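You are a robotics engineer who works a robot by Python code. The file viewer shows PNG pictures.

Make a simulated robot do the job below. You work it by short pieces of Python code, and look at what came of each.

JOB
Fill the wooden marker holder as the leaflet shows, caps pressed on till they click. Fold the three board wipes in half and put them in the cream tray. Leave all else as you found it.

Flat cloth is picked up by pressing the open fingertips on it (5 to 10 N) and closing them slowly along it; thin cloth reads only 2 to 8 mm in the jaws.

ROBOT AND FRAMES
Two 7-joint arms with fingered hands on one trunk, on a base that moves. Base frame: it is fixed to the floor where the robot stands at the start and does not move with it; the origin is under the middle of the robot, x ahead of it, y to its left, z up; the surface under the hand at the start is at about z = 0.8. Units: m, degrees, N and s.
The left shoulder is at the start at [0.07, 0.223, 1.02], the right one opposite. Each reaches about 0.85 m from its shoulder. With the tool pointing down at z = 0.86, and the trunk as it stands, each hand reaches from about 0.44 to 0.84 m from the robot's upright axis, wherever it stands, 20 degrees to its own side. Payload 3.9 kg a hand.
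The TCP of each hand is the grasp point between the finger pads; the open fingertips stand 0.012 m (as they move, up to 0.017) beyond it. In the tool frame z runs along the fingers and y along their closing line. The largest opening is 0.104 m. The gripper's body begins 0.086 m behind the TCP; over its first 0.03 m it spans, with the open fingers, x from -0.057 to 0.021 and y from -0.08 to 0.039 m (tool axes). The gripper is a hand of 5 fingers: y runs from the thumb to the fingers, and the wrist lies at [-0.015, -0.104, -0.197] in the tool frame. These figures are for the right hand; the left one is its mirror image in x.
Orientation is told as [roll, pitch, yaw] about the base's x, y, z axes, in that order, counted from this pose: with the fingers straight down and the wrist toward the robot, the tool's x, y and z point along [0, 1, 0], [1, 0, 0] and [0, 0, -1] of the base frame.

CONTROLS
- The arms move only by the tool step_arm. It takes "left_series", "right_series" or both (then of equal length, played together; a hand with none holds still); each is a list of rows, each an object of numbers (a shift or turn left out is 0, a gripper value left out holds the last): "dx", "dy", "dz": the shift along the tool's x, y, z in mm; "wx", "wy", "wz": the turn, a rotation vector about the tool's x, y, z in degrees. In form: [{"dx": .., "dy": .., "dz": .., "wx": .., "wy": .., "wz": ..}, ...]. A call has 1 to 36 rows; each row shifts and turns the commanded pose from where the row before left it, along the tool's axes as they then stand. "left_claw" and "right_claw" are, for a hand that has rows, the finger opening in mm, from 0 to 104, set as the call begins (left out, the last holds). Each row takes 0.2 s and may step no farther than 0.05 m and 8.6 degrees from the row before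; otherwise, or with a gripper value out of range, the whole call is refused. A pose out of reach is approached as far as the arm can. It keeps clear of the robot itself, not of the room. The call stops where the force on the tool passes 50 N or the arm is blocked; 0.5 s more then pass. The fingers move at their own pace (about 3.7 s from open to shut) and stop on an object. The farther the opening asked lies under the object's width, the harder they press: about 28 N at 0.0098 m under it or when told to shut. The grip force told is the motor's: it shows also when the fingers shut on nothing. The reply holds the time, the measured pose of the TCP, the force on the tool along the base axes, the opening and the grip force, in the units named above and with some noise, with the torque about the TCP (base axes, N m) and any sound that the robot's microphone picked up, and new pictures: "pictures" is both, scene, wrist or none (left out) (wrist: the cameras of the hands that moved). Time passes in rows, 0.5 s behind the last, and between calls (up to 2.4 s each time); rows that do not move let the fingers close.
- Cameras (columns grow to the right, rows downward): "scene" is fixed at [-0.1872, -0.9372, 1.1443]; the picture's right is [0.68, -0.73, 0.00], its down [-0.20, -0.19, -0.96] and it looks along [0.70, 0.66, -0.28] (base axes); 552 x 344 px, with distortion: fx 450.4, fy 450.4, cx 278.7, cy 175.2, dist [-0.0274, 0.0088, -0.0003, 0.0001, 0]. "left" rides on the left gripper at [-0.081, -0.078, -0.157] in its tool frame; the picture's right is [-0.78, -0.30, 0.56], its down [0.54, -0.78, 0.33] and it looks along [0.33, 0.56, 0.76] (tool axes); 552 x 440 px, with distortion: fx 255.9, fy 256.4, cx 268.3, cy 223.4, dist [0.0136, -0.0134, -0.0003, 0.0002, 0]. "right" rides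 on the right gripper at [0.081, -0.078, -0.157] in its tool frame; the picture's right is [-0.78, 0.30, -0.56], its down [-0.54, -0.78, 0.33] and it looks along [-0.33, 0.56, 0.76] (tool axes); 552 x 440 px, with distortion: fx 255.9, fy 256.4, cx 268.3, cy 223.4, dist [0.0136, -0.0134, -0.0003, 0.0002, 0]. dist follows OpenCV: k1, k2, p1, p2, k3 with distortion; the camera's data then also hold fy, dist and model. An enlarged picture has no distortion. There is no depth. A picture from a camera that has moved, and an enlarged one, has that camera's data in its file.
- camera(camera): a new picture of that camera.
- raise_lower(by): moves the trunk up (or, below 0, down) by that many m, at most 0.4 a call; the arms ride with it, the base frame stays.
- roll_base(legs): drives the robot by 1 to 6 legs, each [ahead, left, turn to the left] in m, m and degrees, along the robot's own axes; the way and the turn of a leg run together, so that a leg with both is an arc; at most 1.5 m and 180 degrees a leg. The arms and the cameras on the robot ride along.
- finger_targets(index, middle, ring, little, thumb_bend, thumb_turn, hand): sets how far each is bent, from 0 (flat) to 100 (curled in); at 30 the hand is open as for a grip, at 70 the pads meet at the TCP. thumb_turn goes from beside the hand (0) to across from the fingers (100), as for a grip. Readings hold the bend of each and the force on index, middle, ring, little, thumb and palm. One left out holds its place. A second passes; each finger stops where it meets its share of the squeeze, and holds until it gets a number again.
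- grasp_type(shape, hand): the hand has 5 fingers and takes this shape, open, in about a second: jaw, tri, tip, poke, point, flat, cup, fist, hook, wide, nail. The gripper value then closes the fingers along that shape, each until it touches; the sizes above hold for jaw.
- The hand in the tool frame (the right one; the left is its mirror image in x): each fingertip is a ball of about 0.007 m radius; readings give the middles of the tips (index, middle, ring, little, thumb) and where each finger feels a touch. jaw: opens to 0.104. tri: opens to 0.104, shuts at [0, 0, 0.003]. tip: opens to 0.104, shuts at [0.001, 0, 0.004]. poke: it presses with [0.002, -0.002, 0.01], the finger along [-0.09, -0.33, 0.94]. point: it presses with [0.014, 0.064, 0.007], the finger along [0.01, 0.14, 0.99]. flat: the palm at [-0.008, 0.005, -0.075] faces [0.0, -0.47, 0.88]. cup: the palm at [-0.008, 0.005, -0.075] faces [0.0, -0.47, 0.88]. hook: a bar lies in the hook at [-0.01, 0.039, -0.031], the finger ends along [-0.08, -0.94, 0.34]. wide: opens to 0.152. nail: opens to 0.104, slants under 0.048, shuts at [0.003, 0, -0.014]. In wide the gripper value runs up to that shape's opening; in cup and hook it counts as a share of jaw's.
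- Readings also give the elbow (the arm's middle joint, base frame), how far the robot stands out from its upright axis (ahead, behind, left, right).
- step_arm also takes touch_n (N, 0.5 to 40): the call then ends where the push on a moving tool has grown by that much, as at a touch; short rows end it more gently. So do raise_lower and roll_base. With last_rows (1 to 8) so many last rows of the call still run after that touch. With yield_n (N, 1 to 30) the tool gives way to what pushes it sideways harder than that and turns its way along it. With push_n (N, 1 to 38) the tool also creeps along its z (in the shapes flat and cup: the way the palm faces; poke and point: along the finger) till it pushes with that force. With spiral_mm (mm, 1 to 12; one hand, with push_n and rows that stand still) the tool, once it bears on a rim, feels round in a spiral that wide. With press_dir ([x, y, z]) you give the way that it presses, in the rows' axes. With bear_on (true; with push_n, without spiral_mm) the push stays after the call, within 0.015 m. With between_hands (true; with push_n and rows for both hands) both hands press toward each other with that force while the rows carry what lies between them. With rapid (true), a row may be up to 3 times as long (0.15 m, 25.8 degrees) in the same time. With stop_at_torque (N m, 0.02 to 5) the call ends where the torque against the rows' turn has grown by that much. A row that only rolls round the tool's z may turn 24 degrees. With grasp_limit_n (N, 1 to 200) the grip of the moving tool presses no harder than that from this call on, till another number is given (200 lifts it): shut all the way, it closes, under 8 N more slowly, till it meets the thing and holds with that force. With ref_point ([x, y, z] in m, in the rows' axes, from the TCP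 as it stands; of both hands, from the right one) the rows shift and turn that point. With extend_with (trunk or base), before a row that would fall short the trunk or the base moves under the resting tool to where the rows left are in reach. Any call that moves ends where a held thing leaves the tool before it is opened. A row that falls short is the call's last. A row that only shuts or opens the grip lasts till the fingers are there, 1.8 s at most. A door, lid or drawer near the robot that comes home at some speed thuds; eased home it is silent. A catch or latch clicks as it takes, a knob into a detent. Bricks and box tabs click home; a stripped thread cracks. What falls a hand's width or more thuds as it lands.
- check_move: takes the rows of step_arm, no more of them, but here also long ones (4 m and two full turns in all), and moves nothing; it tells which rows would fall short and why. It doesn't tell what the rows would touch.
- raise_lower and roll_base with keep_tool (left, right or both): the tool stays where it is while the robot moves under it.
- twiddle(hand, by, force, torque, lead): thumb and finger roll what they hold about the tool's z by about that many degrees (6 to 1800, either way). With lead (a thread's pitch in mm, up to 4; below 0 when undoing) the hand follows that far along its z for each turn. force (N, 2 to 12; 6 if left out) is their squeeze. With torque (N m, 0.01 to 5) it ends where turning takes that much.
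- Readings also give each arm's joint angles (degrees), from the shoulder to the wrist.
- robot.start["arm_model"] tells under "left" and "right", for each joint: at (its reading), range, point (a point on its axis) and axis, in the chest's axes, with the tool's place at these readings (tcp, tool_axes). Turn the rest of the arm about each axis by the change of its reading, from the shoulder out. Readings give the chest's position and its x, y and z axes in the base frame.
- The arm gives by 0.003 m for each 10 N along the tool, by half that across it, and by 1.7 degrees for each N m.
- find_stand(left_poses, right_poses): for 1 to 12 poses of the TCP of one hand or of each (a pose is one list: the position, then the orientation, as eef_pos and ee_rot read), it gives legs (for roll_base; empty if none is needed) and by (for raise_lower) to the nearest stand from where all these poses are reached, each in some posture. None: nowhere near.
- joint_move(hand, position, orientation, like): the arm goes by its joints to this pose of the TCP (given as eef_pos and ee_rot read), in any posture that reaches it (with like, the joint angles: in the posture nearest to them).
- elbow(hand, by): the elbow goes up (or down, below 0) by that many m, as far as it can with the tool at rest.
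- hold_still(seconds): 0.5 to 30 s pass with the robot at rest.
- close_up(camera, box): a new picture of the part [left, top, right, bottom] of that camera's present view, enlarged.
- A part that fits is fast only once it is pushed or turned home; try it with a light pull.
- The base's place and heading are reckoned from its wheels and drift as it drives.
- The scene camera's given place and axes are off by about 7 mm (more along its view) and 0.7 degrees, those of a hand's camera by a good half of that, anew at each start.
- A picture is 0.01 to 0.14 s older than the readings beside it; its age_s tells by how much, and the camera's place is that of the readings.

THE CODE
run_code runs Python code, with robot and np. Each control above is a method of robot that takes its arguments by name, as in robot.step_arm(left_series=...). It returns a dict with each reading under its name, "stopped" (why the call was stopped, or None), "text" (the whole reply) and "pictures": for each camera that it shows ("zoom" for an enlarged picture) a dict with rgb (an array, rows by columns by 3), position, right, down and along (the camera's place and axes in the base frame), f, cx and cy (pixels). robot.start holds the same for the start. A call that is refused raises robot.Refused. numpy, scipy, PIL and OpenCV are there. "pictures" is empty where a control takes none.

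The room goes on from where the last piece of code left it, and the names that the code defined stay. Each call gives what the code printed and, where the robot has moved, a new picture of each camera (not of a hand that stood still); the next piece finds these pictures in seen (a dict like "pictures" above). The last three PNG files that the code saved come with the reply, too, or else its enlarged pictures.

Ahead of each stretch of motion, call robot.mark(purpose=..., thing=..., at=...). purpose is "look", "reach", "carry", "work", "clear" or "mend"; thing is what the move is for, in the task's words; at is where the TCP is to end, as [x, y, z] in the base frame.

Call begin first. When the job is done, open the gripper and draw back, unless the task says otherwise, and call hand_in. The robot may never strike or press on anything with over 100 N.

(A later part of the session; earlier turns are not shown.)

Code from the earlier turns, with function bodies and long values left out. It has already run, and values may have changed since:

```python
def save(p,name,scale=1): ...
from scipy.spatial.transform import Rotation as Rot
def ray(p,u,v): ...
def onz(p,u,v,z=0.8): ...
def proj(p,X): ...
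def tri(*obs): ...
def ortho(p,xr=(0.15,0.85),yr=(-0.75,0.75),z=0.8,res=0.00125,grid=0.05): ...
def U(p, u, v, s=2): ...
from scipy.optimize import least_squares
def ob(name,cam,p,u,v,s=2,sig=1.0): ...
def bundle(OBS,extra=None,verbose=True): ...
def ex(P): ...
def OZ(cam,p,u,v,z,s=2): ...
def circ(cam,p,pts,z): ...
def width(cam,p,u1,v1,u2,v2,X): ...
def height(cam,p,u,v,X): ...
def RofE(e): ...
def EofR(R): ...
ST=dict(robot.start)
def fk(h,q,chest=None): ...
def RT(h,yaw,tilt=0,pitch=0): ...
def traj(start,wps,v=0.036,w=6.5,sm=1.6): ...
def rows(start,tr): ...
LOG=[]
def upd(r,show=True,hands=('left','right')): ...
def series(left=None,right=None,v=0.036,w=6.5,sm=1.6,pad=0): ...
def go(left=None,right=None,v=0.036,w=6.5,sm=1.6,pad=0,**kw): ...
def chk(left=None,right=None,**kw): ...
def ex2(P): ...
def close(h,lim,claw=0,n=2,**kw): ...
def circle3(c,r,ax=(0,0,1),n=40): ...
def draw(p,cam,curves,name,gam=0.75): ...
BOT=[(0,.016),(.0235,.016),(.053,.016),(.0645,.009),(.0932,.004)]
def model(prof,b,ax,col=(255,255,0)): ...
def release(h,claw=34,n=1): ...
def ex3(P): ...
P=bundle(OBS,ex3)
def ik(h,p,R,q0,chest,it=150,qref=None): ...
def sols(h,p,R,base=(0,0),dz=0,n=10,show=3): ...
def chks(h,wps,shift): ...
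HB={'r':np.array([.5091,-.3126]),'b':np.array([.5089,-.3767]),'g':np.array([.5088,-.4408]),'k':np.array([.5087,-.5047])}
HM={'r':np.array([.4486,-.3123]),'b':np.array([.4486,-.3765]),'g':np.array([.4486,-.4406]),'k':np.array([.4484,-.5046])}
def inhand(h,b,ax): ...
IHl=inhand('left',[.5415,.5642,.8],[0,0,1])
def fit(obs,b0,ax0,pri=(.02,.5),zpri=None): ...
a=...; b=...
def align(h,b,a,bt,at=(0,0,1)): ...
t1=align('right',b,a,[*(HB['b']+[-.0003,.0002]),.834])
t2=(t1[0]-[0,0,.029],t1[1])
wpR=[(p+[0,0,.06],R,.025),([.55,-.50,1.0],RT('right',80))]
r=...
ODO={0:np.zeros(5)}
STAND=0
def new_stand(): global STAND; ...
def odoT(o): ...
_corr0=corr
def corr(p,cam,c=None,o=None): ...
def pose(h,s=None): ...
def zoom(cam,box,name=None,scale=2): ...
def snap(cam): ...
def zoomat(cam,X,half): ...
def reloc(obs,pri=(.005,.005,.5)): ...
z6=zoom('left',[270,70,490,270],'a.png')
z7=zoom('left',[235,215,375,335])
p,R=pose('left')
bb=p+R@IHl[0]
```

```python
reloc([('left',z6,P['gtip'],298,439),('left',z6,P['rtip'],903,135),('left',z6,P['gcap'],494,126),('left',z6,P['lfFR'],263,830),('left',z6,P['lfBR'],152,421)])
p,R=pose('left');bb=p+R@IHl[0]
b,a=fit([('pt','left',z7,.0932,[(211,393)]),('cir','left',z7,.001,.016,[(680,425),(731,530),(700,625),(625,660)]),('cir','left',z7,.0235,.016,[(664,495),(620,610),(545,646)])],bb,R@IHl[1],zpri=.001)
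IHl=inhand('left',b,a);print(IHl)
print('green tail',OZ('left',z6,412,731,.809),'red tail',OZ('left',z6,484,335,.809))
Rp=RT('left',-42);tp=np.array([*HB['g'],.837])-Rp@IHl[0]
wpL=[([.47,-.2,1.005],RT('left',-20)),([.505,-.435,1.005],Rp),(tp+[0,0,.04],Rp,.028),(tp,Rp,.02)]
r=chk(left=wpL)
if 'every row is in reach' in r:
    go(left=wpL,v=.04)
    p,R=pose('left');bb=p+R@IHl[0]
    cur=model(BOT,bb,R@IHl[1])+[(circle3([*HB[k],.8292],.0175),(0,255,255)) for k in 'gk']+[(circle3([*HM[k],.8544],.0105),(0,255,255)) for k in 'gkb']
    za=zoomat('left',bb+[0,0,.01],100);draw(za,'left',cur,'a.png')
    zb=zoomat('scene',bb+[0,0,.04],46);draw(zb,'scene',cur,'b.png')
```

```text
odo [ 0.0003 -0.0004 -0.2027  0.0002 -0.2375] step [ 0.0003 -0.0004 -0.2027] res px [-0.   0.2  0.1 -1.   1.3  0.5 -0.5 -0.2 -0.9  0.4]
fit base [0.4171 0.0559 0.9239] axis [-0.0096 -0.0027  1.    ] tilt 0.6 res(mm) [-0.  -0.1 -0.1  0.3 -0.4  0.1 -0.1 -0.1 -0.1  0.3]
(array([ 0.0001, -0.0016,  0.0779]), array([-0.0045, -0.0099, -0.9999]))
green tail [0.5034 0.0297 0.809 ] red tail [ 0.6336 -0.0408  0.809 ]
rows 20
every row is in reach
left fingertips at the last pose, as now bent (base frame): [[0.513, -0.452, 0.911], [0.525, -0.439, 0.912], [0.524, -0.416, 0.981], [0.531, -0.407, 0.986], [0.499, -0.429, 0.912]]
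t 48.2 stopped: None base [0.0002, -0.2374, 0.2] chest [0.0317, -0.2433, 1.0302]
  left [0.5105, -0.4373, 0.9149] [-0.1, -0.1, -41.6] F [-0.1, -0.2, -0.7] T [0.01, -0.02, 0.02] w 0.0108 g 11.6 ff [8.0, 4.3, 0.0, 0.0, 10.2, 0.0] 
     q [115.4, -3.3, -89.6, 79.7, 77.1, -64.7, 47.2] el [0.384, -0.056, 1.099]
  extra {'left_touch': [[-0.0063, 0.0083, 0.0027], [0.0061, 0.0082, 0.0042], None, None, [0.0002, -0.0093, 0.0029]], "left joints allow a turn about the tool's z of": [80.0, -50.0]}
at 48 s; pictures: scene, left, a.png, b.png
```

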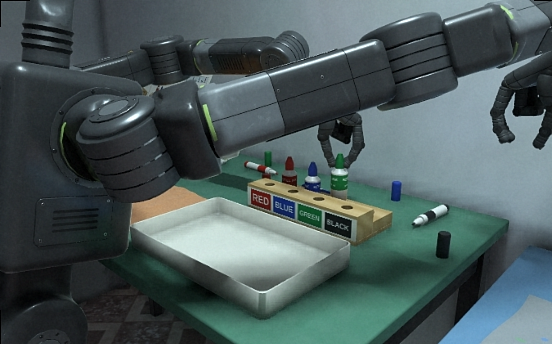

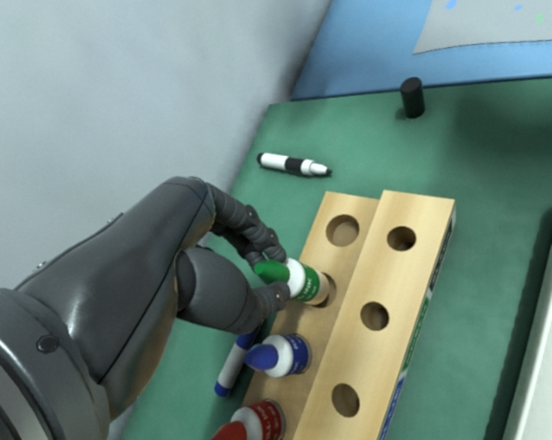

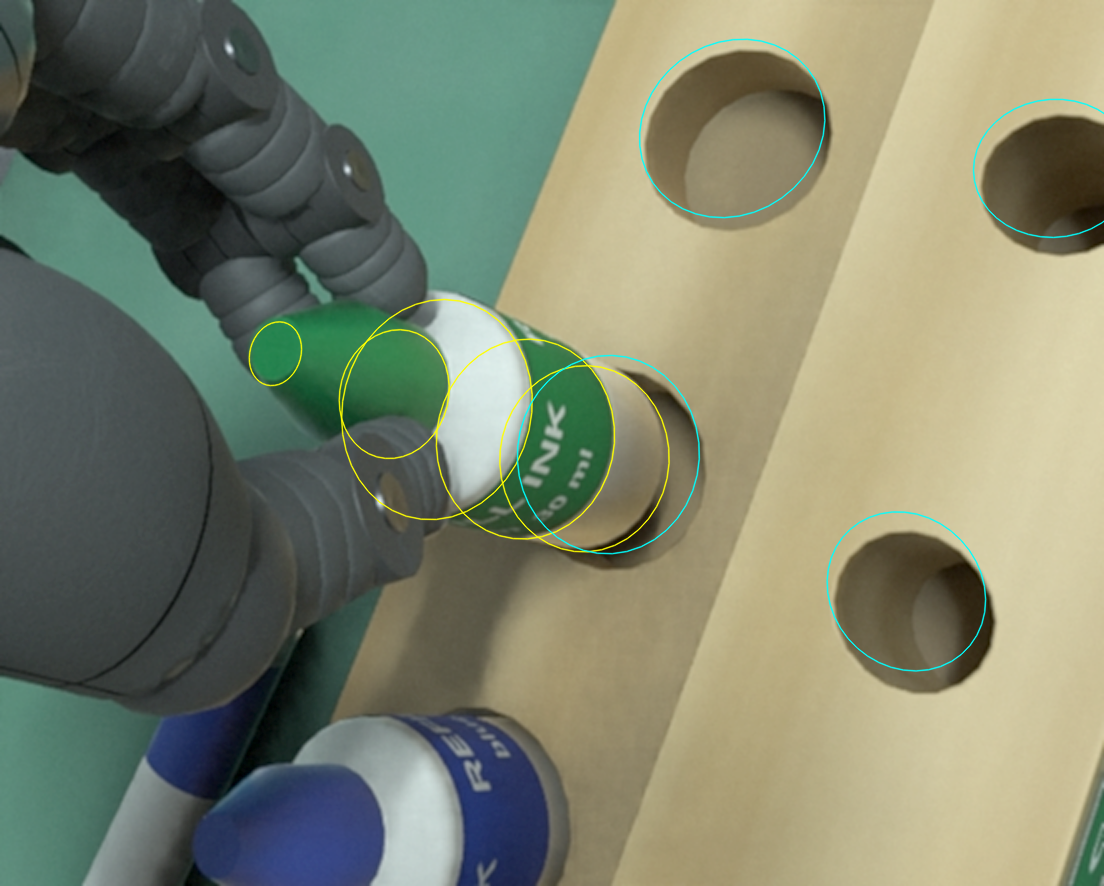

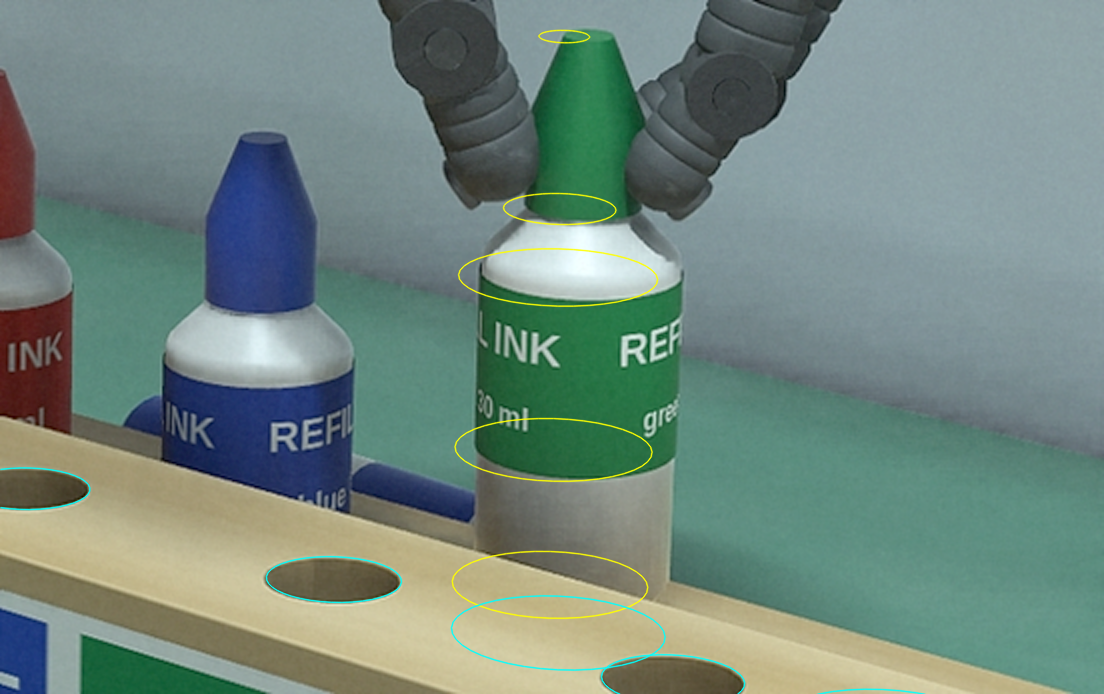

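```python
def rimfit(items,pri=(.005,.005,.3)):
    """items: (cam,pic,centre,radius,[(u,v)...]) rim points of level circles -> update ODO"""
    o0=ODO[STAND].copy()
    def res(x):
        o=o0.copy();o[:3]+=x;r=[]
        for cam,p,c,rad,pts in items:
            q=corr(p,cam,o=o)
            for u,v in pts:
                X=onz(*U(q,u,v),c[2]);r.append((np.linalg.norm((X-c)[:2])-rad)/.0002)
        return np.r_[r,x/np.array(pri)]
    s=least_squares(res,np.zeros(3),x_scale=[.001,.001,.1],loss='soft_l1');ODO[STAND][:3]+=s.x
    print('odo',ODO[STAND],'step',s.x,'res mm',np.round(s.fun[:-3]*.2,1))
cB=lambda k:np.array([*HB[k],.8292]);cM=lambda k:np.array([*HM[k],.8544])
rimfit([('left',za,cB('k'),.01745,[(645,150),(748,50),(831,128),(728,229)]),('left',za,cM('g'),.0105,[(834,598),(905,532),(995,622),(922,693)]),('left',za,cB('g'),.01745,[(640,373),(705,470),(615,569)]),('left',za,cM('k'),.0105,[(982,185),(1062,115),(1060,254)])])
p,R=pose('left');bb=p+R@IHl[0]
b,a=fit([('pt','left',za,.0932,[(275,349)]),('pt','scene',zb,.0932,[(588,35)]),('cir','left',za,.001,.016,[(635,375),(662,450),(635,528),(580,550)]),('cir','left',za,.0235,.016,[(613,432),(580,510),(525,537)]),
  ('sil','scene',zb,.0162,[(480,290),(684,290),(474,530),(670,560)])],bb,R@IHl[1])
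draw(za,'left',model(BOT,b,a)+[(circle3(cB(k),.0175),(0,255,255)) for k in 'gk'],'a.png')
print(b[:2]-HB['g'])
```

```text
odo [ 0.0019 -0.0033 -0.108   0.0002 -0.2375] step [ 0.0016 -0.0028  0.0947] res mm [-0.   0.1 -0.  -0.2  0.1 -0.2  0.   0.1  0.   0.1  0.1  0.1 -0.  -0.1]
fit base [ 0.5112 -0.4411  0.8369] axis [-0.0051  0.0039  1.    ] tilt 0.4 res(mm) [ 0.1  0.4  0.1  0.1 -0.2 -0.1  0.8 -0.7  0.3  0.4 -0.1  0.1  0.4 -0.2  0.6 -0.3  0. ]
[ 0.0024 -0.0003]
at 48 s; pictures: a.png
```

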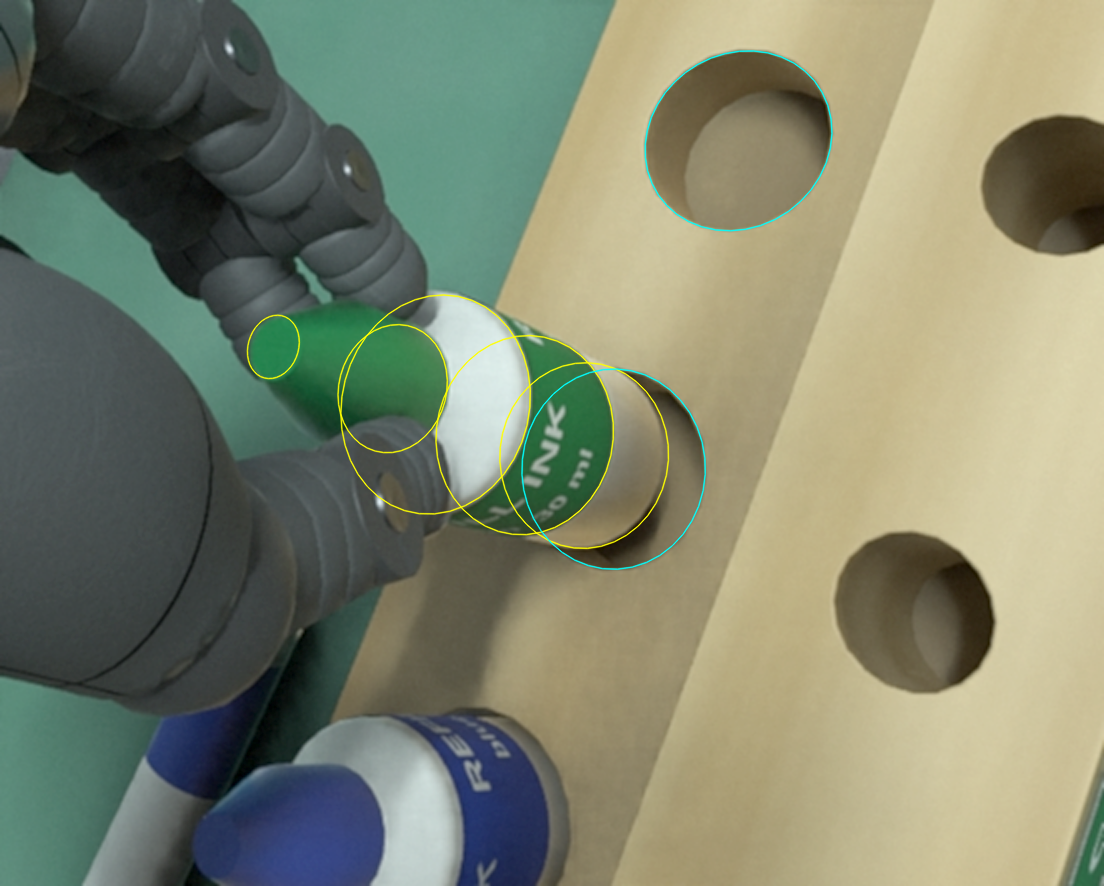

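```python
def seat(h,b,a,hole,ztop,zend,tn=4):
    p0=pose(h)[0]
    t1=align(h,b,a,[*hole,ztop]);t2=(t1[0]-[0,0,ztop-zend],t1[1])
    r=go(**{h:[(*t1,.003),(*t2,.006)]},sm=1,touch_n=tn)
    z=b[2]+pose(h)[0][2]-p0[2];print('bottom z',z);return z
z=seat('left',b,a,HB['g']+[.0003,0],.834,.805)
ODO_hold=ODO[STAND].copy()
if z<.8115:
    robot.mark(purpose="clear",thing="green refill bottle",at=[.505,-.435,.95])
    release('left',32)
    p,R=pose('left')
    Rk=RT('left',55)
    wpL=[(p+[0,0,.065],R,.025),([.45,-.15,.99],RT('left',-10)),([.42,.3,.98],RT('left',35)),([.456,.575,.935],Rk)]
    r=chk(left=wpL,v=.045)
```

```text
t 50.5 stopped: stopped in row 7 (left hand): the force on the tool changed by as much as was asked; the commanded pose now lies on the row's line, as far along as the tool got base [0.0002, -0.2374, 0.2] chest [0.0315, -0.2432, 1.0302]
  left [0.5088, -0.4377, 0.886] [-0.1, 0.5, -41.7] F [-0.1, 0.1, 1.7] T [0.02, -0.01, 0.01] w 0.0108 g 12.1 ff [8.2, 4.2, 0.0, 0.0, 10.5, 0.0] 
     q [112.7, -3.5, -91.3, 80.7, 74.4, -63.5, 48.7] el [0.387, -0.057, 1.083]
  extra {'left_touch': [[-0.0057, 0.0086, 0.0043], [0.0049, 0.0081, 0.0044], None, None, [0.0002, -0.0088, 0.003]], "left joints allow a turn about the tool's z of": [80.0, -50.0], 'stopped in row 7 (left hand)': "the force on the tool changed by as much as was asked; the commanded pose now lies on the row's line, as far along as the tool got"}
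bottom z 0.8079593651233485
t 52.3 stopped: None base [0.0002, -0.2374, 0.2] chest [0.0316, -0.2433, 1.0302]
  left [0.5085, -0.4373, 0.8857] [-0.1, 0.5, -41.7] F [0.0, -0.2, -0.1] T [0.01, 0.0, 0.0] w 0.03 g 0.0 ff [0.1, 0.0, 0.1, 0.1, 0.0, 0.0] 
     q [112.7, -3.4, -91.4, 80.8, 74.3, -63.5, 48.7] el [0.387, -0.056, 1.084]
  extra {'left_mean force': [-0.05, -0.14, 0.43], 'right_mean force': [0.26, -0.31, 0.33], "left joints allow a turn about the tool's z of": [80.0, -50.0]}
rows 28
every row is in reach
left fingertips at the last pose, as now bent (base frame): [[0.475, 0.593, 0.928], [0.46, 0.603, 0.928], [0.43, 0.587, 0.988], [0.42, 0.593, 0.994], [0.441, 0.56, 0.929]]
at 52 s; pictures: scene, left
```

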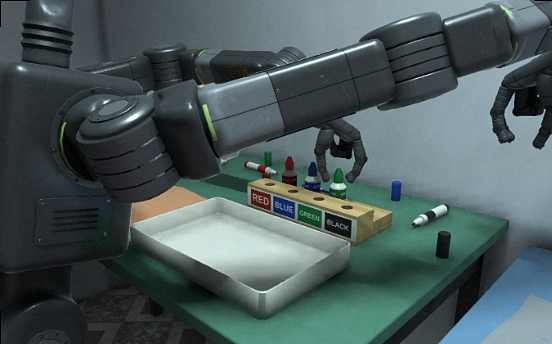

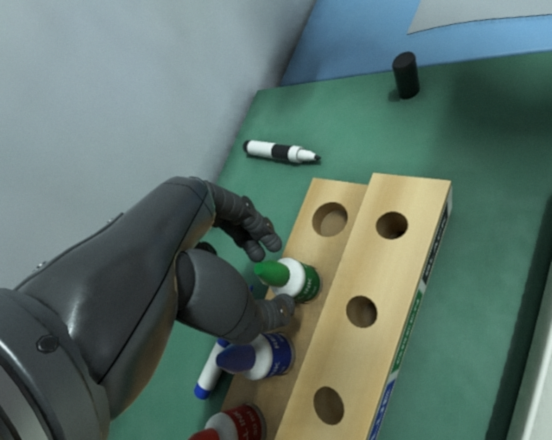

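```python
robot.mark(purpose="reach",thing="black refill bottle",at=[.458,.58,.877])
wpL=[(p+[0,0,.065],R,.025),([.45,-.15,.99],RT('left',-10)),([.42,.3,.98],RT('left',35)),([.445,.555,.945],Rk),([.457,.578,.918],Rk,.025)]
go(left=wpL,v=.045,left_claw=38)
cur=model(BOT,[.4581,.58,.8],[0,0,1])
za=zoomat('left',[.4581,.58,.85],70);draw(za,'left',cur,'a.png')
```

```text
t 58.6 stopped: None base [0.0002, -0.2374, 0.2] chest [0.0293, -0.2398, 1.0336]
  left [0.4542, 0.5839, 0.9151] [-0.2, 0.3, 54.9] F [-0.1, -0.4, -0.1] T [0.07, -0.02, 0.01] w 0.0351 g 0.1 ff [0.0, 0.1, 0.1, 0.0, 0.0, 0.0] 
     q [114.3, 72.8, -83.8, 30.9, 68.7, -66.4, 12.3] el [0.178, 0.29, 1.054]
  extra {"left joints allow a turn about the tool's z of": [20.0, -40.0]}
at 59 s; pictures: scene, left, a.png
```

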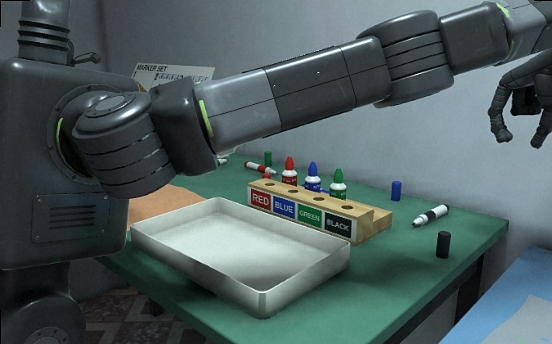

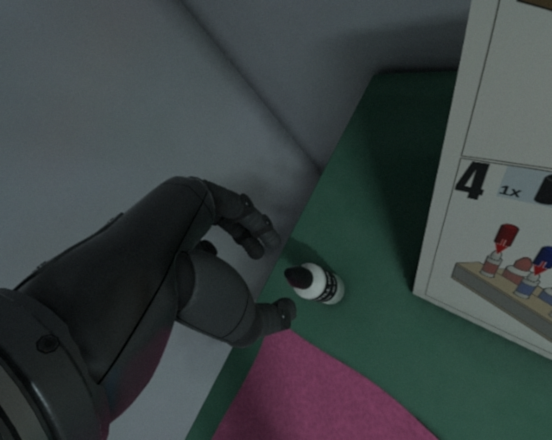

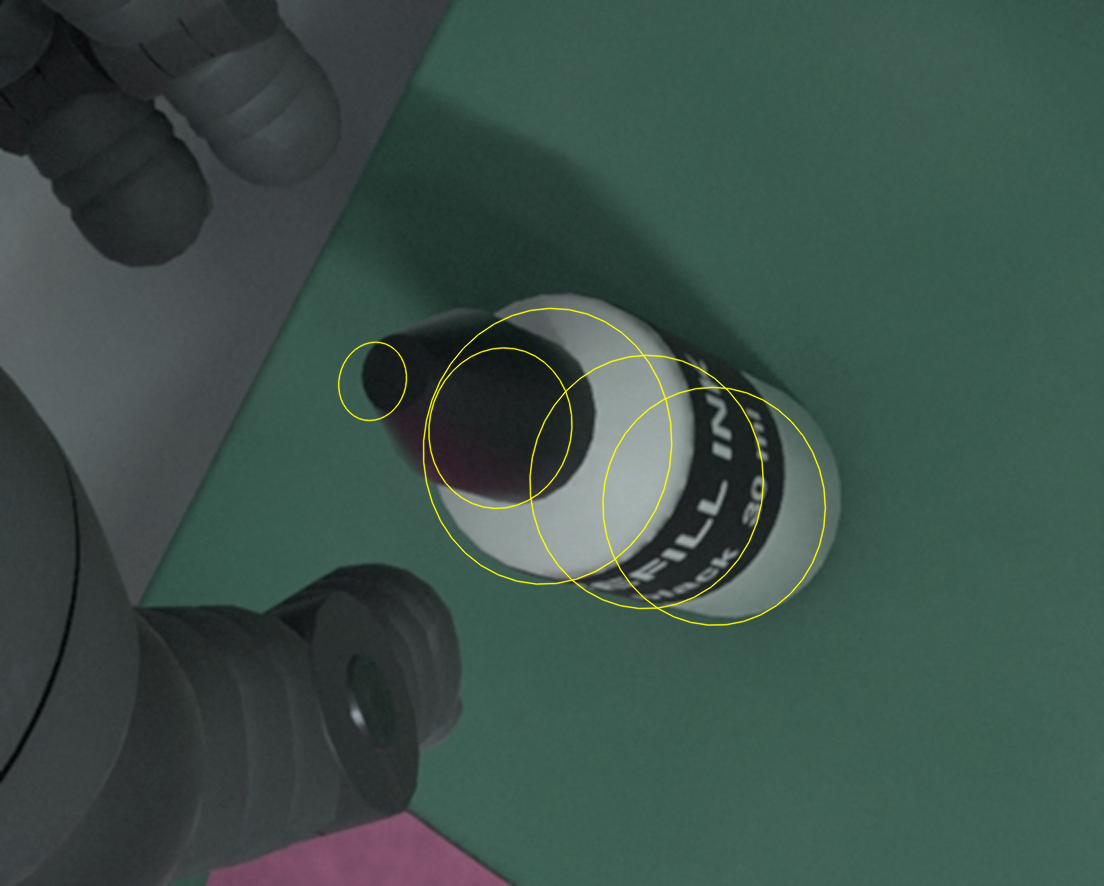

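```python
b,a=fit([('pt','left',za,.0932,[(397,373)]),('cir','left',za,.001,.016,[(800,405),(841,495),(812,580),(735,618)]),('cir','left',za,.0235,.016,[(783,470),(740,570),(670,602)])],[.4581,.58,.8],[0,0,1],pri=(.02,.003),zpri=.0005)
kb=b.copy()
go(left=[([kb[0],kb[1],.90],Rk,.016),([kb[0],kb[1],.877],Rk,.016)],sm=1.2)
r=close('left',12,n=1)
IHl=inhand('left',[kb[0],kb[1],.8],[0,0,1]);print(IHl)
```

```text
fit base [0.4601 0.5782 0.7999] axis [-0.0001 -0.0012  1.    ] tilt 0.1 res(mm) [-0.2  0.   0.   0.1 -0.   0.   0.1 -0.  -0.2  0.1]
t 60.5 stopped: None base [0.0002, -0.2374, 0.2] chest [0.0292, -0.2398, 1.0335]
  left [0.4572, 0.5809, 0.8776] [0.2, -0.3, 55.4] F [-0.1, -0.1, 0.1] T [0.01, 0.0, 0.01] w 0.0351 g 0.1 ff [0.0, 0.0, 0.0, 0.0, 0.1, 0.0] 
     q [106.9, 75.7, -83.9, 36.9, 70.7, -62.0, 17.9] el [0.165, 0.295, 1.038]
  extra {"left joints allow a turn about the tool's z of": [20.0, -40.0]}
t 62.2 stopped: None base [0.0002, -0.2374, 0.2] chest [0.0293, -0.2397, 1.0335]
  left [0.4575, 0.5808, 0.8772] [0.2, -0.2, 55.4] F [0.1, 0.0, 0.2] T [-0.01, -0.01, 0.01] w 0.0081 g 8.8 ff [4.6, 3.6, 0.0, 0.0, 8.3, 0.0] 
     q [106.9, 75.7, -83.9, 36.8, 70.7, -62.0, 17.8] el [0.165, 0.295, 1.038]
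  extra {'left_mean force': [0.02, 0.03, 0.09], 'left_touch': [[-0.0059, 0.0067, 0.0052], [0.0064, 0.0103, 0.0036], None, None, [0.0013, -0.0087, 0.003]], 'right_mean force': [0.37, -0.26, 0.02], "left joints allow a turn about the tool's z of": [20.0, -40.0]}
   tips [[-0.0102, 0.0102, 0.005], [0.0085, 0.0136, 0.004], [0.0248, -0.0071, -0.0597], [0.0356, -0.0074, -0.0656], [0.0011, -0.0143, 0.0032]] [66.0, 65.0, 98.0, 99.0, 66.0, 100.0]
(array([0.0012, 0.0005, 0.0772]), array([ 0.0035,  0.0035, -1.    ]))
at 62 s; pictures: scene, left
```

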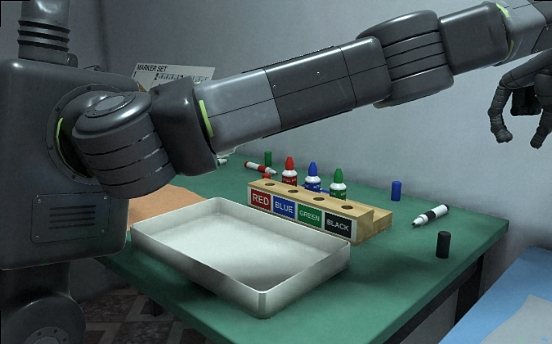

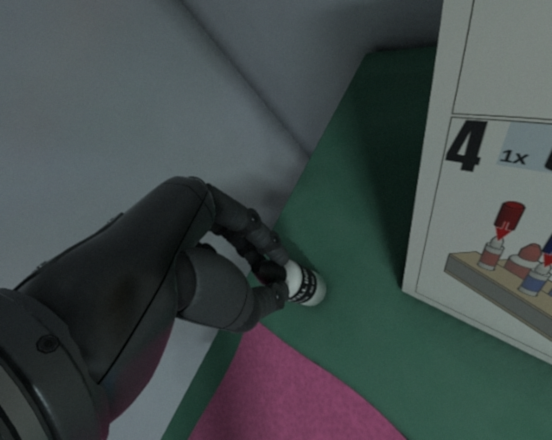

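```python
robot.mark(purpose="carry",thing="black refill bottle",at=[*HB['k'],.885])
p,R=pose('left')
Rp=RT('left',-45);tp=np.array([*HB['k'],.837])-Rp@IHl[0]
wpL=[(p+[-.004,-.006,.035],R,.025),([.42,.3,.97],RT('left',35)),([.45,-.15,1.0],RT('left',-10)),([.49,-.47,1.0],Rp),([tp[0],tp[1],.975],Rp,.03),(tp,Rp,.022)]
r=chk(left=wpL,v=.045)
if 'every row is in reach' in r:
    go(left=wpL,v=.045)
    p,R=pose('left');bb=p+R@IHl[0]
    cur=model(BOT,bb,R@IHl[1])+[(circle3(cB(k),.0175),(0,255,255)) for k in 'k']+[(circle3(cM(k),.0105),(0,255,255)) for k in 'gk']
    za=zoomat('left',bb+[-.01,0,.02],85);draw(za,'left',cur,'a.png')
    zb=zoomat('scene',bb+[0,0,.04],46);draw(zb,'scene',cur,'b.png')
```

```text
rows 31
every row is in reach
left fingertips at the last pose, as now bent (base frame): [[0.503, -0.515, 0.911], [0.519, -0.505, 0.912], [0.515, -0.479, 0.976], [0.523, -0.471, 0.982], [0.494, -0.491, 0.913]]
t 69.6 stopped: None base [0.0002, -0.2374, 0.2] chest [0.0306, -0.2436, 1.0325]
  left [0.5027, -0.5014, 0.9155] [0.2, -0.2, -44.9] F [0.0, 0.0, -0.4] T [-0.01, 0.0, 0.0] w 0.0078 g 11.4 ff [8.1, 6.6, 0.0, 0.0, 12.4, 0.0] 
     q [115.1, -14.5, -89.8, 66.6, 79.2, -62.8, 41.7] el [0.37, -0.118, 1.098]
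  extra {'left_touch': [[-0.0058, 0.0068, 0.005], [0.006, 0.0091, 0.0041], None, None, [0.0001, -0.0073, 0.0029]], "left joints allow a turn about the tool's z of": [50.0, -20.0]}
at 70 s; pictures: scene, left, a.png, b.png
```

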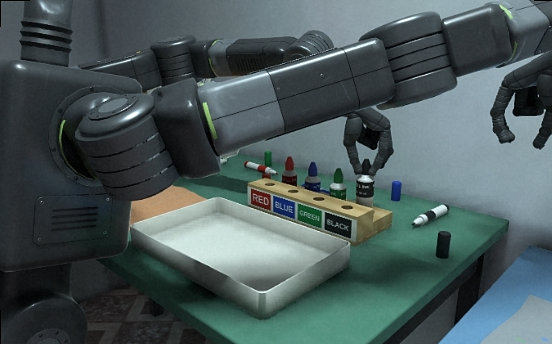

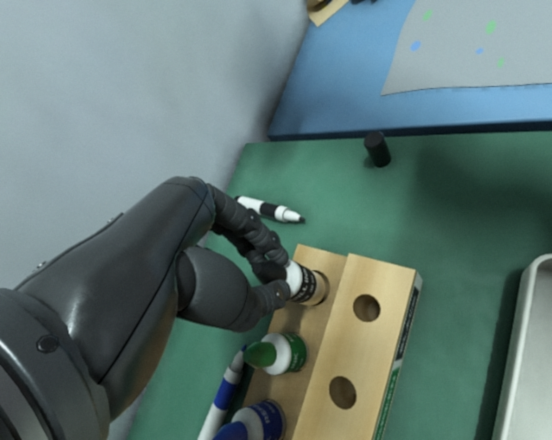

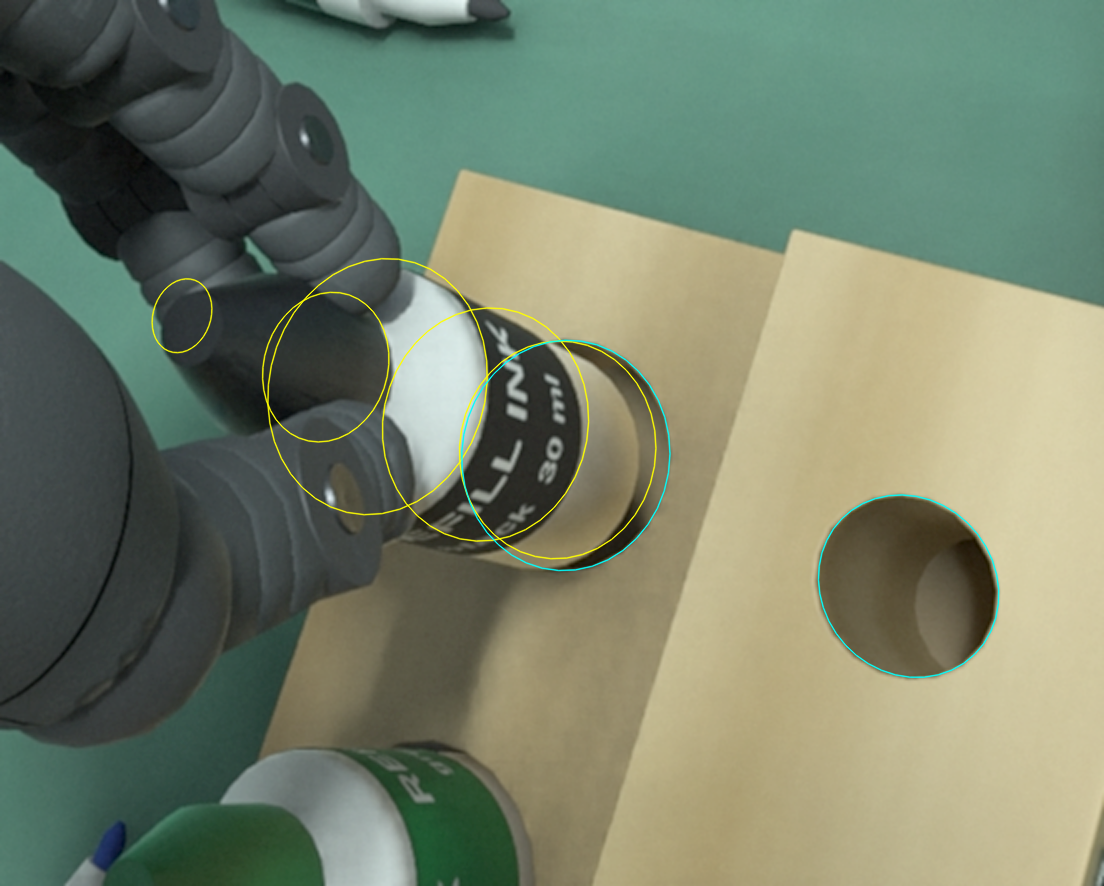

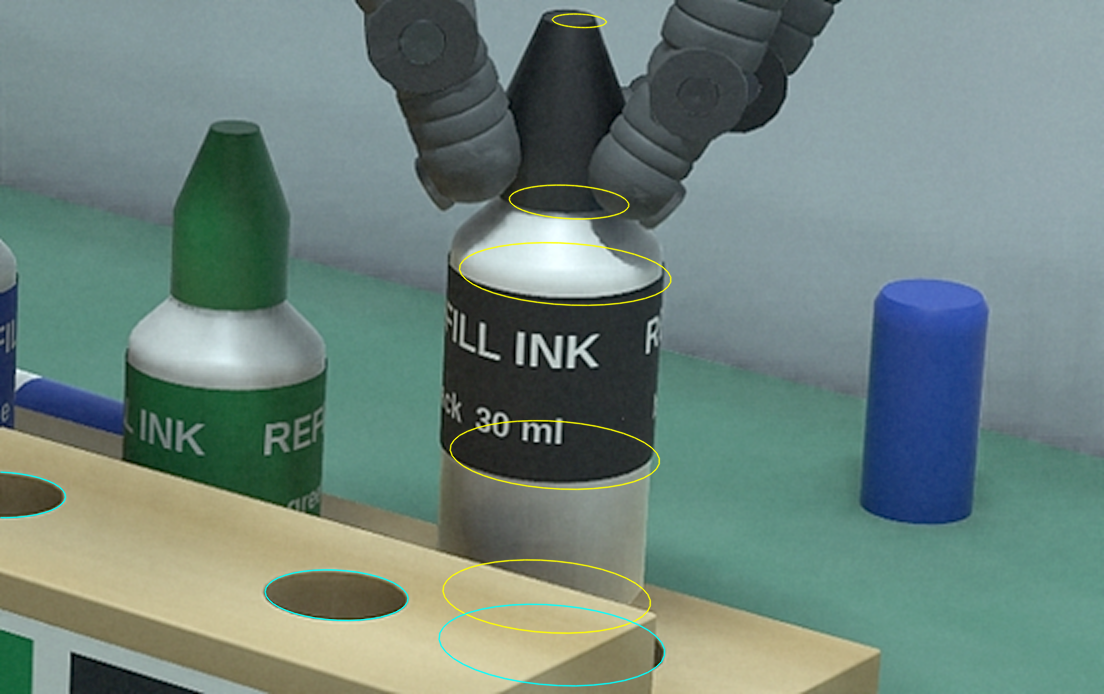

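```python
b,a=fit([('pt','left',za,.0932,[(190,326)]),('pt','scene',zb,.0932,[(568,17)]),('cir','left',za,.001,.016,[(605,372),(639,450),(612,535),(550,566)]),('cir','left',za,.0235,.016,[(580,425),(545,520),(480,553)]),
  ('sil','scene',zb,.0162,[(448,270),(664,285),(437,530),(646,560)])],bb,R@IHl[1])
print(b[:2]-HB['k'])
z=seat('left',b,a,HB['k'],.834,.805)
if z<.8115:
    robot.mark(purpose="clear",thing="black refill bottle",at=[.50,-.49,.96])
    release('left',32)
```

```text
fit base [ 0.507  -0.503   0.8391] axis [-0.0367 -0.0155  0.9992] tilt 2.3 res(mm) [ 0.   0.1  0.   0.  -0.1 -0.1  0.2 -0.1  0.2 -0.2 -0.1  0.1  0.2  0.   0.3 -0.  -0. ]
[-0.0017  0.0017]
t 72.4 stopped: stopped in row 9 (left hand): the force on the tool changed by as much as was asked; the commanded pose now lies on the row's line, as far along as the tool got base [0.0001, -0.2374, 0.2] chest [0.0304, -0.2436, 1.0325]
  left [0.5071, -0.5021, 0.8844] [-2.1, 0.8, -45.0] F [-0.5, 0.3, 1.3] T [-0.04, -0.04, 0.01] w 0.0096 g 11.9 ff [7.0, 6.8, 0.0, 0.1, 12.7, 0.0] 
     q [110.9, -14.3, -90.5, 65.5, 78.2, -60.7, 40.8] el [0.375, -0.117, 1.075]
  extra {'left_touch': [[-0.0054, 0.006, 0.0042], [0.0058, 0.0088, 0.0038], None, None, [-0.0001, -0.0099, 0.0039]], "left joints allow a turn about the tool's z of": [50.0, -20.0], 'stopped in row 9 (left hand)': "the force on the tool changed by as much as was asked; the commanded pose now lies on the row's line, as far along as the tool got"}
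bottom z 0.8079861561944737
t 74.1 stopped: None base [0.0002, -0.2374, 0.2] chest [0.0306, -0.2437, 1.0325]
  left [0.5074, -0.5019, 0.8841] [-2.1, 0.8, -45.0] F [-0.2, 0.0, -0.1] T [-0.02, -0.03, 0.01] w 0.0324 g 0.1 ff [0.1, 0.0, 0.0, 0.0, 0.1, 0.0] 
     q [110.9, -14.3, -90.6, 65.6, 78.2, -60.7, 40.9] el [0.375, -0.117, 1.075]
  extra {'left_mean force': [-0.24, 0.04, 0.35], 'right_mean force': [0.39, -0.39, 0.39], "left joints allow a turn about the tool's z of": [50.0, -20.0]}
at 74 s; pictures: scene, left
```

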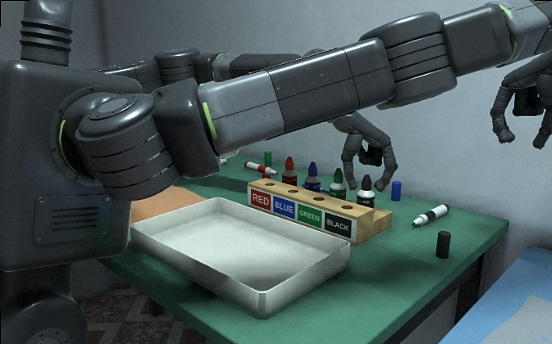

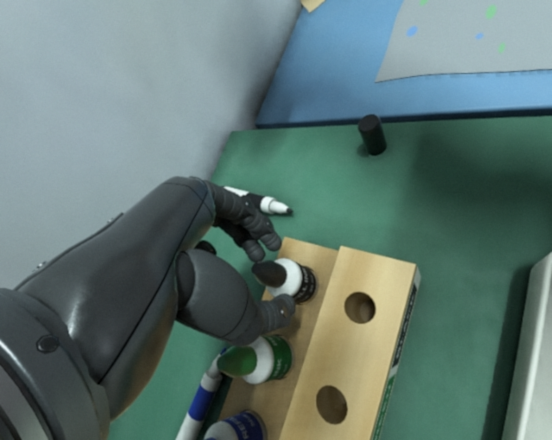

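```python
MK={'g':(np.array([.5034,.0297]),np.array([.632,.0328])),'b':(np.array([.5877,-.2855]),np.array([.5787,-.4147])),
    'r':(np.array([.6336,-.0408]),np.array([.6262,-.1694])),'k':(np.array([.6847,-.5872]),np.array([.556,-.578]))}
def mpick(h,k,th=-18,s=.087,pitch=0,z=.8145):
    t,e=MK[k];d=(e-t)/np.linalg.norm(e-t)
    yaw=np.degrees(np.arctan2(-d[0],d[1])) if h=='right' else np.degrees(np.arctan2(d[0],-d[1]))
    R=Rot.from_rotvec(np.r_[d,0]*np.radians(pitch)).as_matrix()@RT(h,yaw,th)
    c=np.r_[t+d*s,z-.0038];return c-R@[0,0,.004],R
def mplace(h,k,head,th=72,z=.90):
    return np.r_[HM[k],z],RT(h,head+(90 if h=='left' else -90),th)
for dz,bx in((.12,0),(.2,0),(.15,-.05)):
    print('=== dz',dz,'bx',bx)
    for h,ps in(('left',mpick('left','g')),('left',mpick('left','b')),('left',mplace('left','g',-60)),('left',mplace('left','r',-50)),('right',mpick('right','k')),('right',mplace('right','k',45))):
        sols(h,ps[0],ps[1],(bx,-.24),dz,n=8,show=2)
```

```text
=== dz 0.12 bx 0
left [0.592 0.032 0.815] base (0, -0.24) 5 sols 
     m12 q[  98.   16. -114.   50.   82. -103.  118.] el[0.39 0.06 1.11] 
     m10 q[  96.   17. -108.   50. -104.  105.  -62.] el[0.39 0.06 1.1 ]
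left [ 0.582 -0.374  0.815] base (0, -0.24) 2 sols 
     m2 q[  99.  -21. -116.   53.   60.  -74.   76.] el[ 0.37 -0.15  1.11] 
     m2 q[ 69. -21. -64.  53.   2. -90.  50.] el[ 0.33 -0.15  0.98]
left [ 0.449 -0.441  0.9  ] base (0, -0.24) 6 sols 
     m23 q[ 42.  -0. -77. 106. -36. -73. 142.] el[ 0.24 -0.04  0.86] 
     m12 q[ 60.   1. -93. 106. -26. -83. 160.] el[ 0.31 -0.03  0.92]
left [ 0.449 -0.312  0.9  ] base (0, -0.24) 7 sols 
     m19 q[  4.  -4. -46. 123. -46. -52. 112.] el[ 0.04 -0.05  0.82] 
     m12 q[ -2. -11. -41. 123. -44. -45. 102.] el[ 0.01 -0.09  0.83]
right [ 0.597 -0.581  0.815] base (0, -0.24) 5 sols 
     m39 q[ 86.  58. -90.  70. 125. -53. -97.] el[ 0.25 -0.73  1.09] 
     m19 q[ 49.  28.   2.  70.  62. -96. -94.] el[ 0.26 -0.62  0.92]
right [ 0.448 -0.505  0.9  ] base (0, -0.24) 7 sols 
     m9 q[ -8.  79. -24. 135. 138.  45.   4.] el[ 0.06 -0.78  1.07] 
     m9 q[ -2. -10.  32. 135.  46. -58.  37.] el[ 0.01 -0.41  0.82]
=== dz 0.2 bx 0
left [0.592 0.032 0.815] base (0, -0.24) 6 sols 
     m19 q[  89.   11. -115.   36.   79.  -96.  115.] el[0.38 0.03 1.14] 
     m12 q[  65.  -11.   17.   36.  -57. -102.   81.] el[ 0.34 -0.07  1.04]
left [ 0.582 -0.374  0.815] base (0, -0.24) 0 sols
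left [ 0.449 -0.441  0.9  ] base (0, -0.24) 3 sols 
     m8 q[ 50.   2. -93.  95. -37. -73. 164.] el[ 0.27 -0.02  0.96] 
     m5 q[  2. -18. -43.  95. -56. -30. 116.] el[ 0.03 -0.13  0.91]
left [ 0.449 -0.312  0.9  ] base (0, -0.24) 7 sols 
     m33 q[ 21.  14. -65. 111. 128.  62. -34.] el[0.13 0.04 0.9 ] 
     m17 q[ -4.  -6. -39. 111. -55. -34. 120.] el[-0.   -0.06  0.9 ]
right [ 0.597 -0.581  0.815] base (0, -0.24) 3 sols 
     m59 q[ 73.  52. -81.  61. -56.  51.  75.] el[ 0.26 -0.71  1.12] 
     m46 q[ 52.  43. -34.  61. -90.  69.  81.] el[ 0.24 -0.68  1.04]
right [ 0.448 -0.505  0.9  ] base (0, -0.24) 7 sols 
     m21 q[-19.  36.  -0. 123. -17. -16. 128.] el[-0.05 -0.65  0.98] 
     m21 q[-19.  28.   4. 123.   8. -15.  98.] el[-0.06 -0.62  0.96]
=== dz 0.15 bx -0.05
left [0.592 0.032 0.815] base (-0.05, -0.24) 0 sols
left [ 0.582 -0.374  0.815] base (-0.05, -0.24) 0 sols
left [ 0.449 -0.441  0.9  ] base (-0.05, -0.24) 6 sols 
     m22 q[ 39.  -1. -69.  96. -37. -60. 141.] el[ 0.18 -0.04  0.88] 
     m13 q[ 57.   2. -87.  96. -28. -71. 159.] el[ 0.25 -0.02  0.94]
left [ 0.449 -0.312  0.9  ] base (-0.05, -0.24) 6 sols 
     m23 q[ 14.   0. -45. 113. -43. -51. 121.] el[ 0.05 -0.03  0.84] 
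     m21 q[ 12.  -2. -43. 113. -43. -49. 118.] el[ 0.04 -0.04  0.84]
right [ 0.597 -0.581  0.815] base (-0.05, -0.24) 1 sols 
     m14 q[  73.    2.   61.   49.   -9. -101. -130.] el[ 0.31 -0.49  1.02]
right [ 0.448 -0.505  0.9  ] base (-0.05, -0.24) 7 sols 
     m19 q[ -5.  18.  11. 125.  30. -33.  70.] el[-0.05 -0.57  0.87] 
     m19 q[  1.  -3.  24. 125.  43. -47.  41.] el[-0.02 -0.46  0.84]
at 74 s; pictures: none, as the robot has not moved
```

```python
print(ST['stands out'],[ (l['time'],l['stands out']) for l in LOG[-12:]])
for dz,bx,by in((.2,0,-.32),(.18,0,-.32)):
    print('=== dz',dz,'b',bx,by)
    for h,ps in(('left',mpick('left','g')),('left',mpick('left','b')),('left',mplace('left','g',-55)),('left',mplace('left','b',-50)),('left',mplace('left','r',-45)),('right',mplace('right','k',45)),('right',mplace('right','k',20))):
        sols(h,ps[0],ps[1],(bx,by),dz,n=8,show=2)
```

```text
[0.62, 0.43, 0.29, 0.67] [(36.9, [0.56, 0.43, 0.6, 0.61]), (41.2, [0.62, 0.43, 0.6, 0.66]), (43.5, [0.62, 0.43, 0.6, 0.67]), (48.2, [0.62, 0.43, 0.28, 0.67]), (50.5, [0.62, 0.43, 0.28, 0.67]), (52.3, [0.62, 0.43, 0.28, 0.67]), (58.6, [0.62, 0.43, 0.88, 0.66]), (60.5, [0.62, 0.43, 0.88, 0.66]), (62.2, [0.62, 0.43, 0.87, 0.66]), (69.6, [0.62, 0.43, 0.29, 0.67]), (72.4, [0.62, 0.43, 0.29, 0.67]), (74.1, [0.62, 0.43, 0.29, 0.67])]
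=== dz 0.2 b 0 -0.32
left [0.592 0.032 0.815] base (0, -0.32) 3 sols 
     m23 q[  89.   19. -115.   37.   77.  -92.  110.] el[ 0.38 -0.01  1.14] 
     m17 q[ 83.  20. -95.  37.  59. -98. 107.] el[ 0.37 -0.    1.12]
left [ 0.582 -0.374  0.815] base (0, -0.32) 7 sols 
     m14 q[  93.   -9. -121.   64.   50.  -69.   84.] el[ 0.38 -0.17  1.16] 
     m14 q[  79.   -5.  -98.   64. -150.   79. -108.] el[ 0.37 -0.14  1.09]
left [ 0.449 -0.441  0.9  ] base (0, -0.32) 6 sols 
     m15 q[  1.  -8. -43. 106. -53. -34. 119.] el[ 0.02 -0.15  0.9 ] 
     m7 q[ 49.  13. -93. 106. -39. -78. 165.] el[ 0.26 -0.04  0.96]
left [ 0.449 -0.376  0.9  ] base (0, -0.32) 4 sols 
     m9 q[-11. -14. -29. 113. -43. -24. 100.] el[-0.04 -0.19  0.92] 
     m4 q[ 48.  22. -94. 113. -41. -82. 168.] el[0.25 0.01 0.97]
left [ 0.449 -0.312  0.9  ] base (0, -0.32) 3 sols 
     m23 q[ 15.  23. -59. 119. -53. -61. 149.] el[0.1  0.02 0.91] 
     m3 q[-17. -20. -18. 119. -21. -18.  73.] el[-0.06 -0.22  0.94]
right [ 0.448 -0.505  0.9  ] base (0, -0.32) 6 sols 
     m18 q[-10.  37. -20. 126. 141.  31. -35.] el[-0.01 -0.73  0.97] 
     m18 q[ -8.  42. -25. 126. 136.  35. -27.] el[ 0.   -0.76  0.98]
right [ 0.448 -0.505  0.9  ] base (0, -0.32) 6 sols 
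     m19 q[-12.  11. -22. 125. 119.  48. -38.] el[-0.04 -0.6   0.92] 
     m19 q[ 34.  46. -81. 125. 134.  96.  -3.] el[ 0.17 -0.76  1.  ]
=== dz 0.18 b 0 -0.32
left [0.592 0.032 0.815] base (0, -0.32) 8 sols 
     m21 q[  92.   21. -116.   42.   78.  -94.  111.] el[0.38 0.   1.14] 
     m15 q[  65.   -5.   22.   42.  -60. -100.   71.] el[ 0.34 -0.12  1.02]
left [ 0.582 -0.374  0.815] base (0, -0.32) 6 sols 
     m15 q[  95.   -8. -120.   67.   52.  -71.   84.] el[ 0.39 -0.16  1.15] 
     m8 q[ 49. -15. -45.  67. -20. -85.  36.] el[ 0.27 -0.19  0.96]
left [ 0.449 -0.441  0.9  ] base (0, -0.32) 5 sols 
     m31 q[ 23.   8. -66. 109. -48. -60. 140.] el[ 0.14 -0.07  0.88] 
     m23 q[ 10.   0. -52. 109. 129.  48. -53.] el[ 0.07 -0.11  0.87]
code22:14: RuntimeWarning: divide by zero encountered in scalar divide
  dq*=min(1,12/np.abs(dq).max());q=np.clip(q+dq,rg[:,0]+2,rg[:,1]-2)
left [ 0.449 -0.376  0.9  ] base (0, -0.32) 5 sols 
     m12 q[ -9. -11. -33. 116. -44. -30. 102.] el[-0.03 -0.17  0.9 ] 
     m9 q[-10. -14. -31. 116. 138.  28. -82.] el[-0.03 -0.18  0.9 ]
left [ 0.449 -0.312  0.9  ] base (0, -0.32) 6 sols 
     m14 q[-12.  -9. -27. 122. 140.  29. -79.] el[-0.04 -0.15  0.9 ] 
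     m7 q[ 44.  30. -89. 122. -42. -84. 165.] el[0.23 0.05 0.95]
right [ 0.448 -0.505  0.9  ] base (0, -0.32) 7 sols 
     m14 q[ -9.  40. -21. 130. 144.  35. -36.] el[-0.   -0.75  0.96] 
     m14 q[-15.   3.   4. 130.  21. -28.  62.] el[-0.06 -0.56  0.9 ]
right [ 0.448 -0.505  0.9  ] base (0, -0.32) 6 sols 
     m15 q[ -8.  18. -28. 129. 122.  58. -37.] el[-0.02 -0.64  0.9 ] 
     m6 q[-18. -17.  -6. 129. 135.  26. -73.] el[-0.07 -0.44  0.92]
at 74 s; pictures: none, as the robot has not moved
```

```python
robot.mark(purpose="clear",thing="black refill bottle",at=[.507,-.502,1.07])
r=upd(robot.raise_lower(by=.19));print(r['chest axes'],r['trunk travel left (down, up)'],r['stands out'])
```

```text
t 76.9 stopped: None base [0.0002, -0.2374, 0.2] chest [-0.0257, -0.2448, 1.2308]
  left [0.5082, -0.5026, 1.0729] [-1.9, 0.8, -45.1] F [-0.1, 0.2, -0.7] T [-0.06, -0.04, -0.01] w 0.0324 g 0.1 ff [0.0, 0.0, 0.0, 0.0, 0.1, 0.0] 
     q [80.3, -22.5, -59.7, 49.0, 49.2, -73.0, 19.2] el [0.305, -0.158, 1.189]
  right [0.4925, -0.7405, 1.294] [-10.5, -1.9, 78.8] F [0.4, -0.2, 0.4] T [0.01, 0.07, 0.03] w 0.0327 g 0.1 ff [0.0, 0.0, 0.1, 0.0, 0.0, 0.0] 
     q [-57.3, 139.0, 76.2, 9.1, 130.0, -115.8, -98.2] el [0.235, -0.664, 1.365]
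  extra {'the right hand was carried 0.058 m aside': ''}
[[0.9999, 0.0024, -0.011], [-0.0023, 1.0, 0.0032], [0.011, -0.0032, 0.9999]] [-0.343, 0.049] [0.57, 0.34, 0.29, 0.67]
at 77 s; pictures: scene, right, left
```

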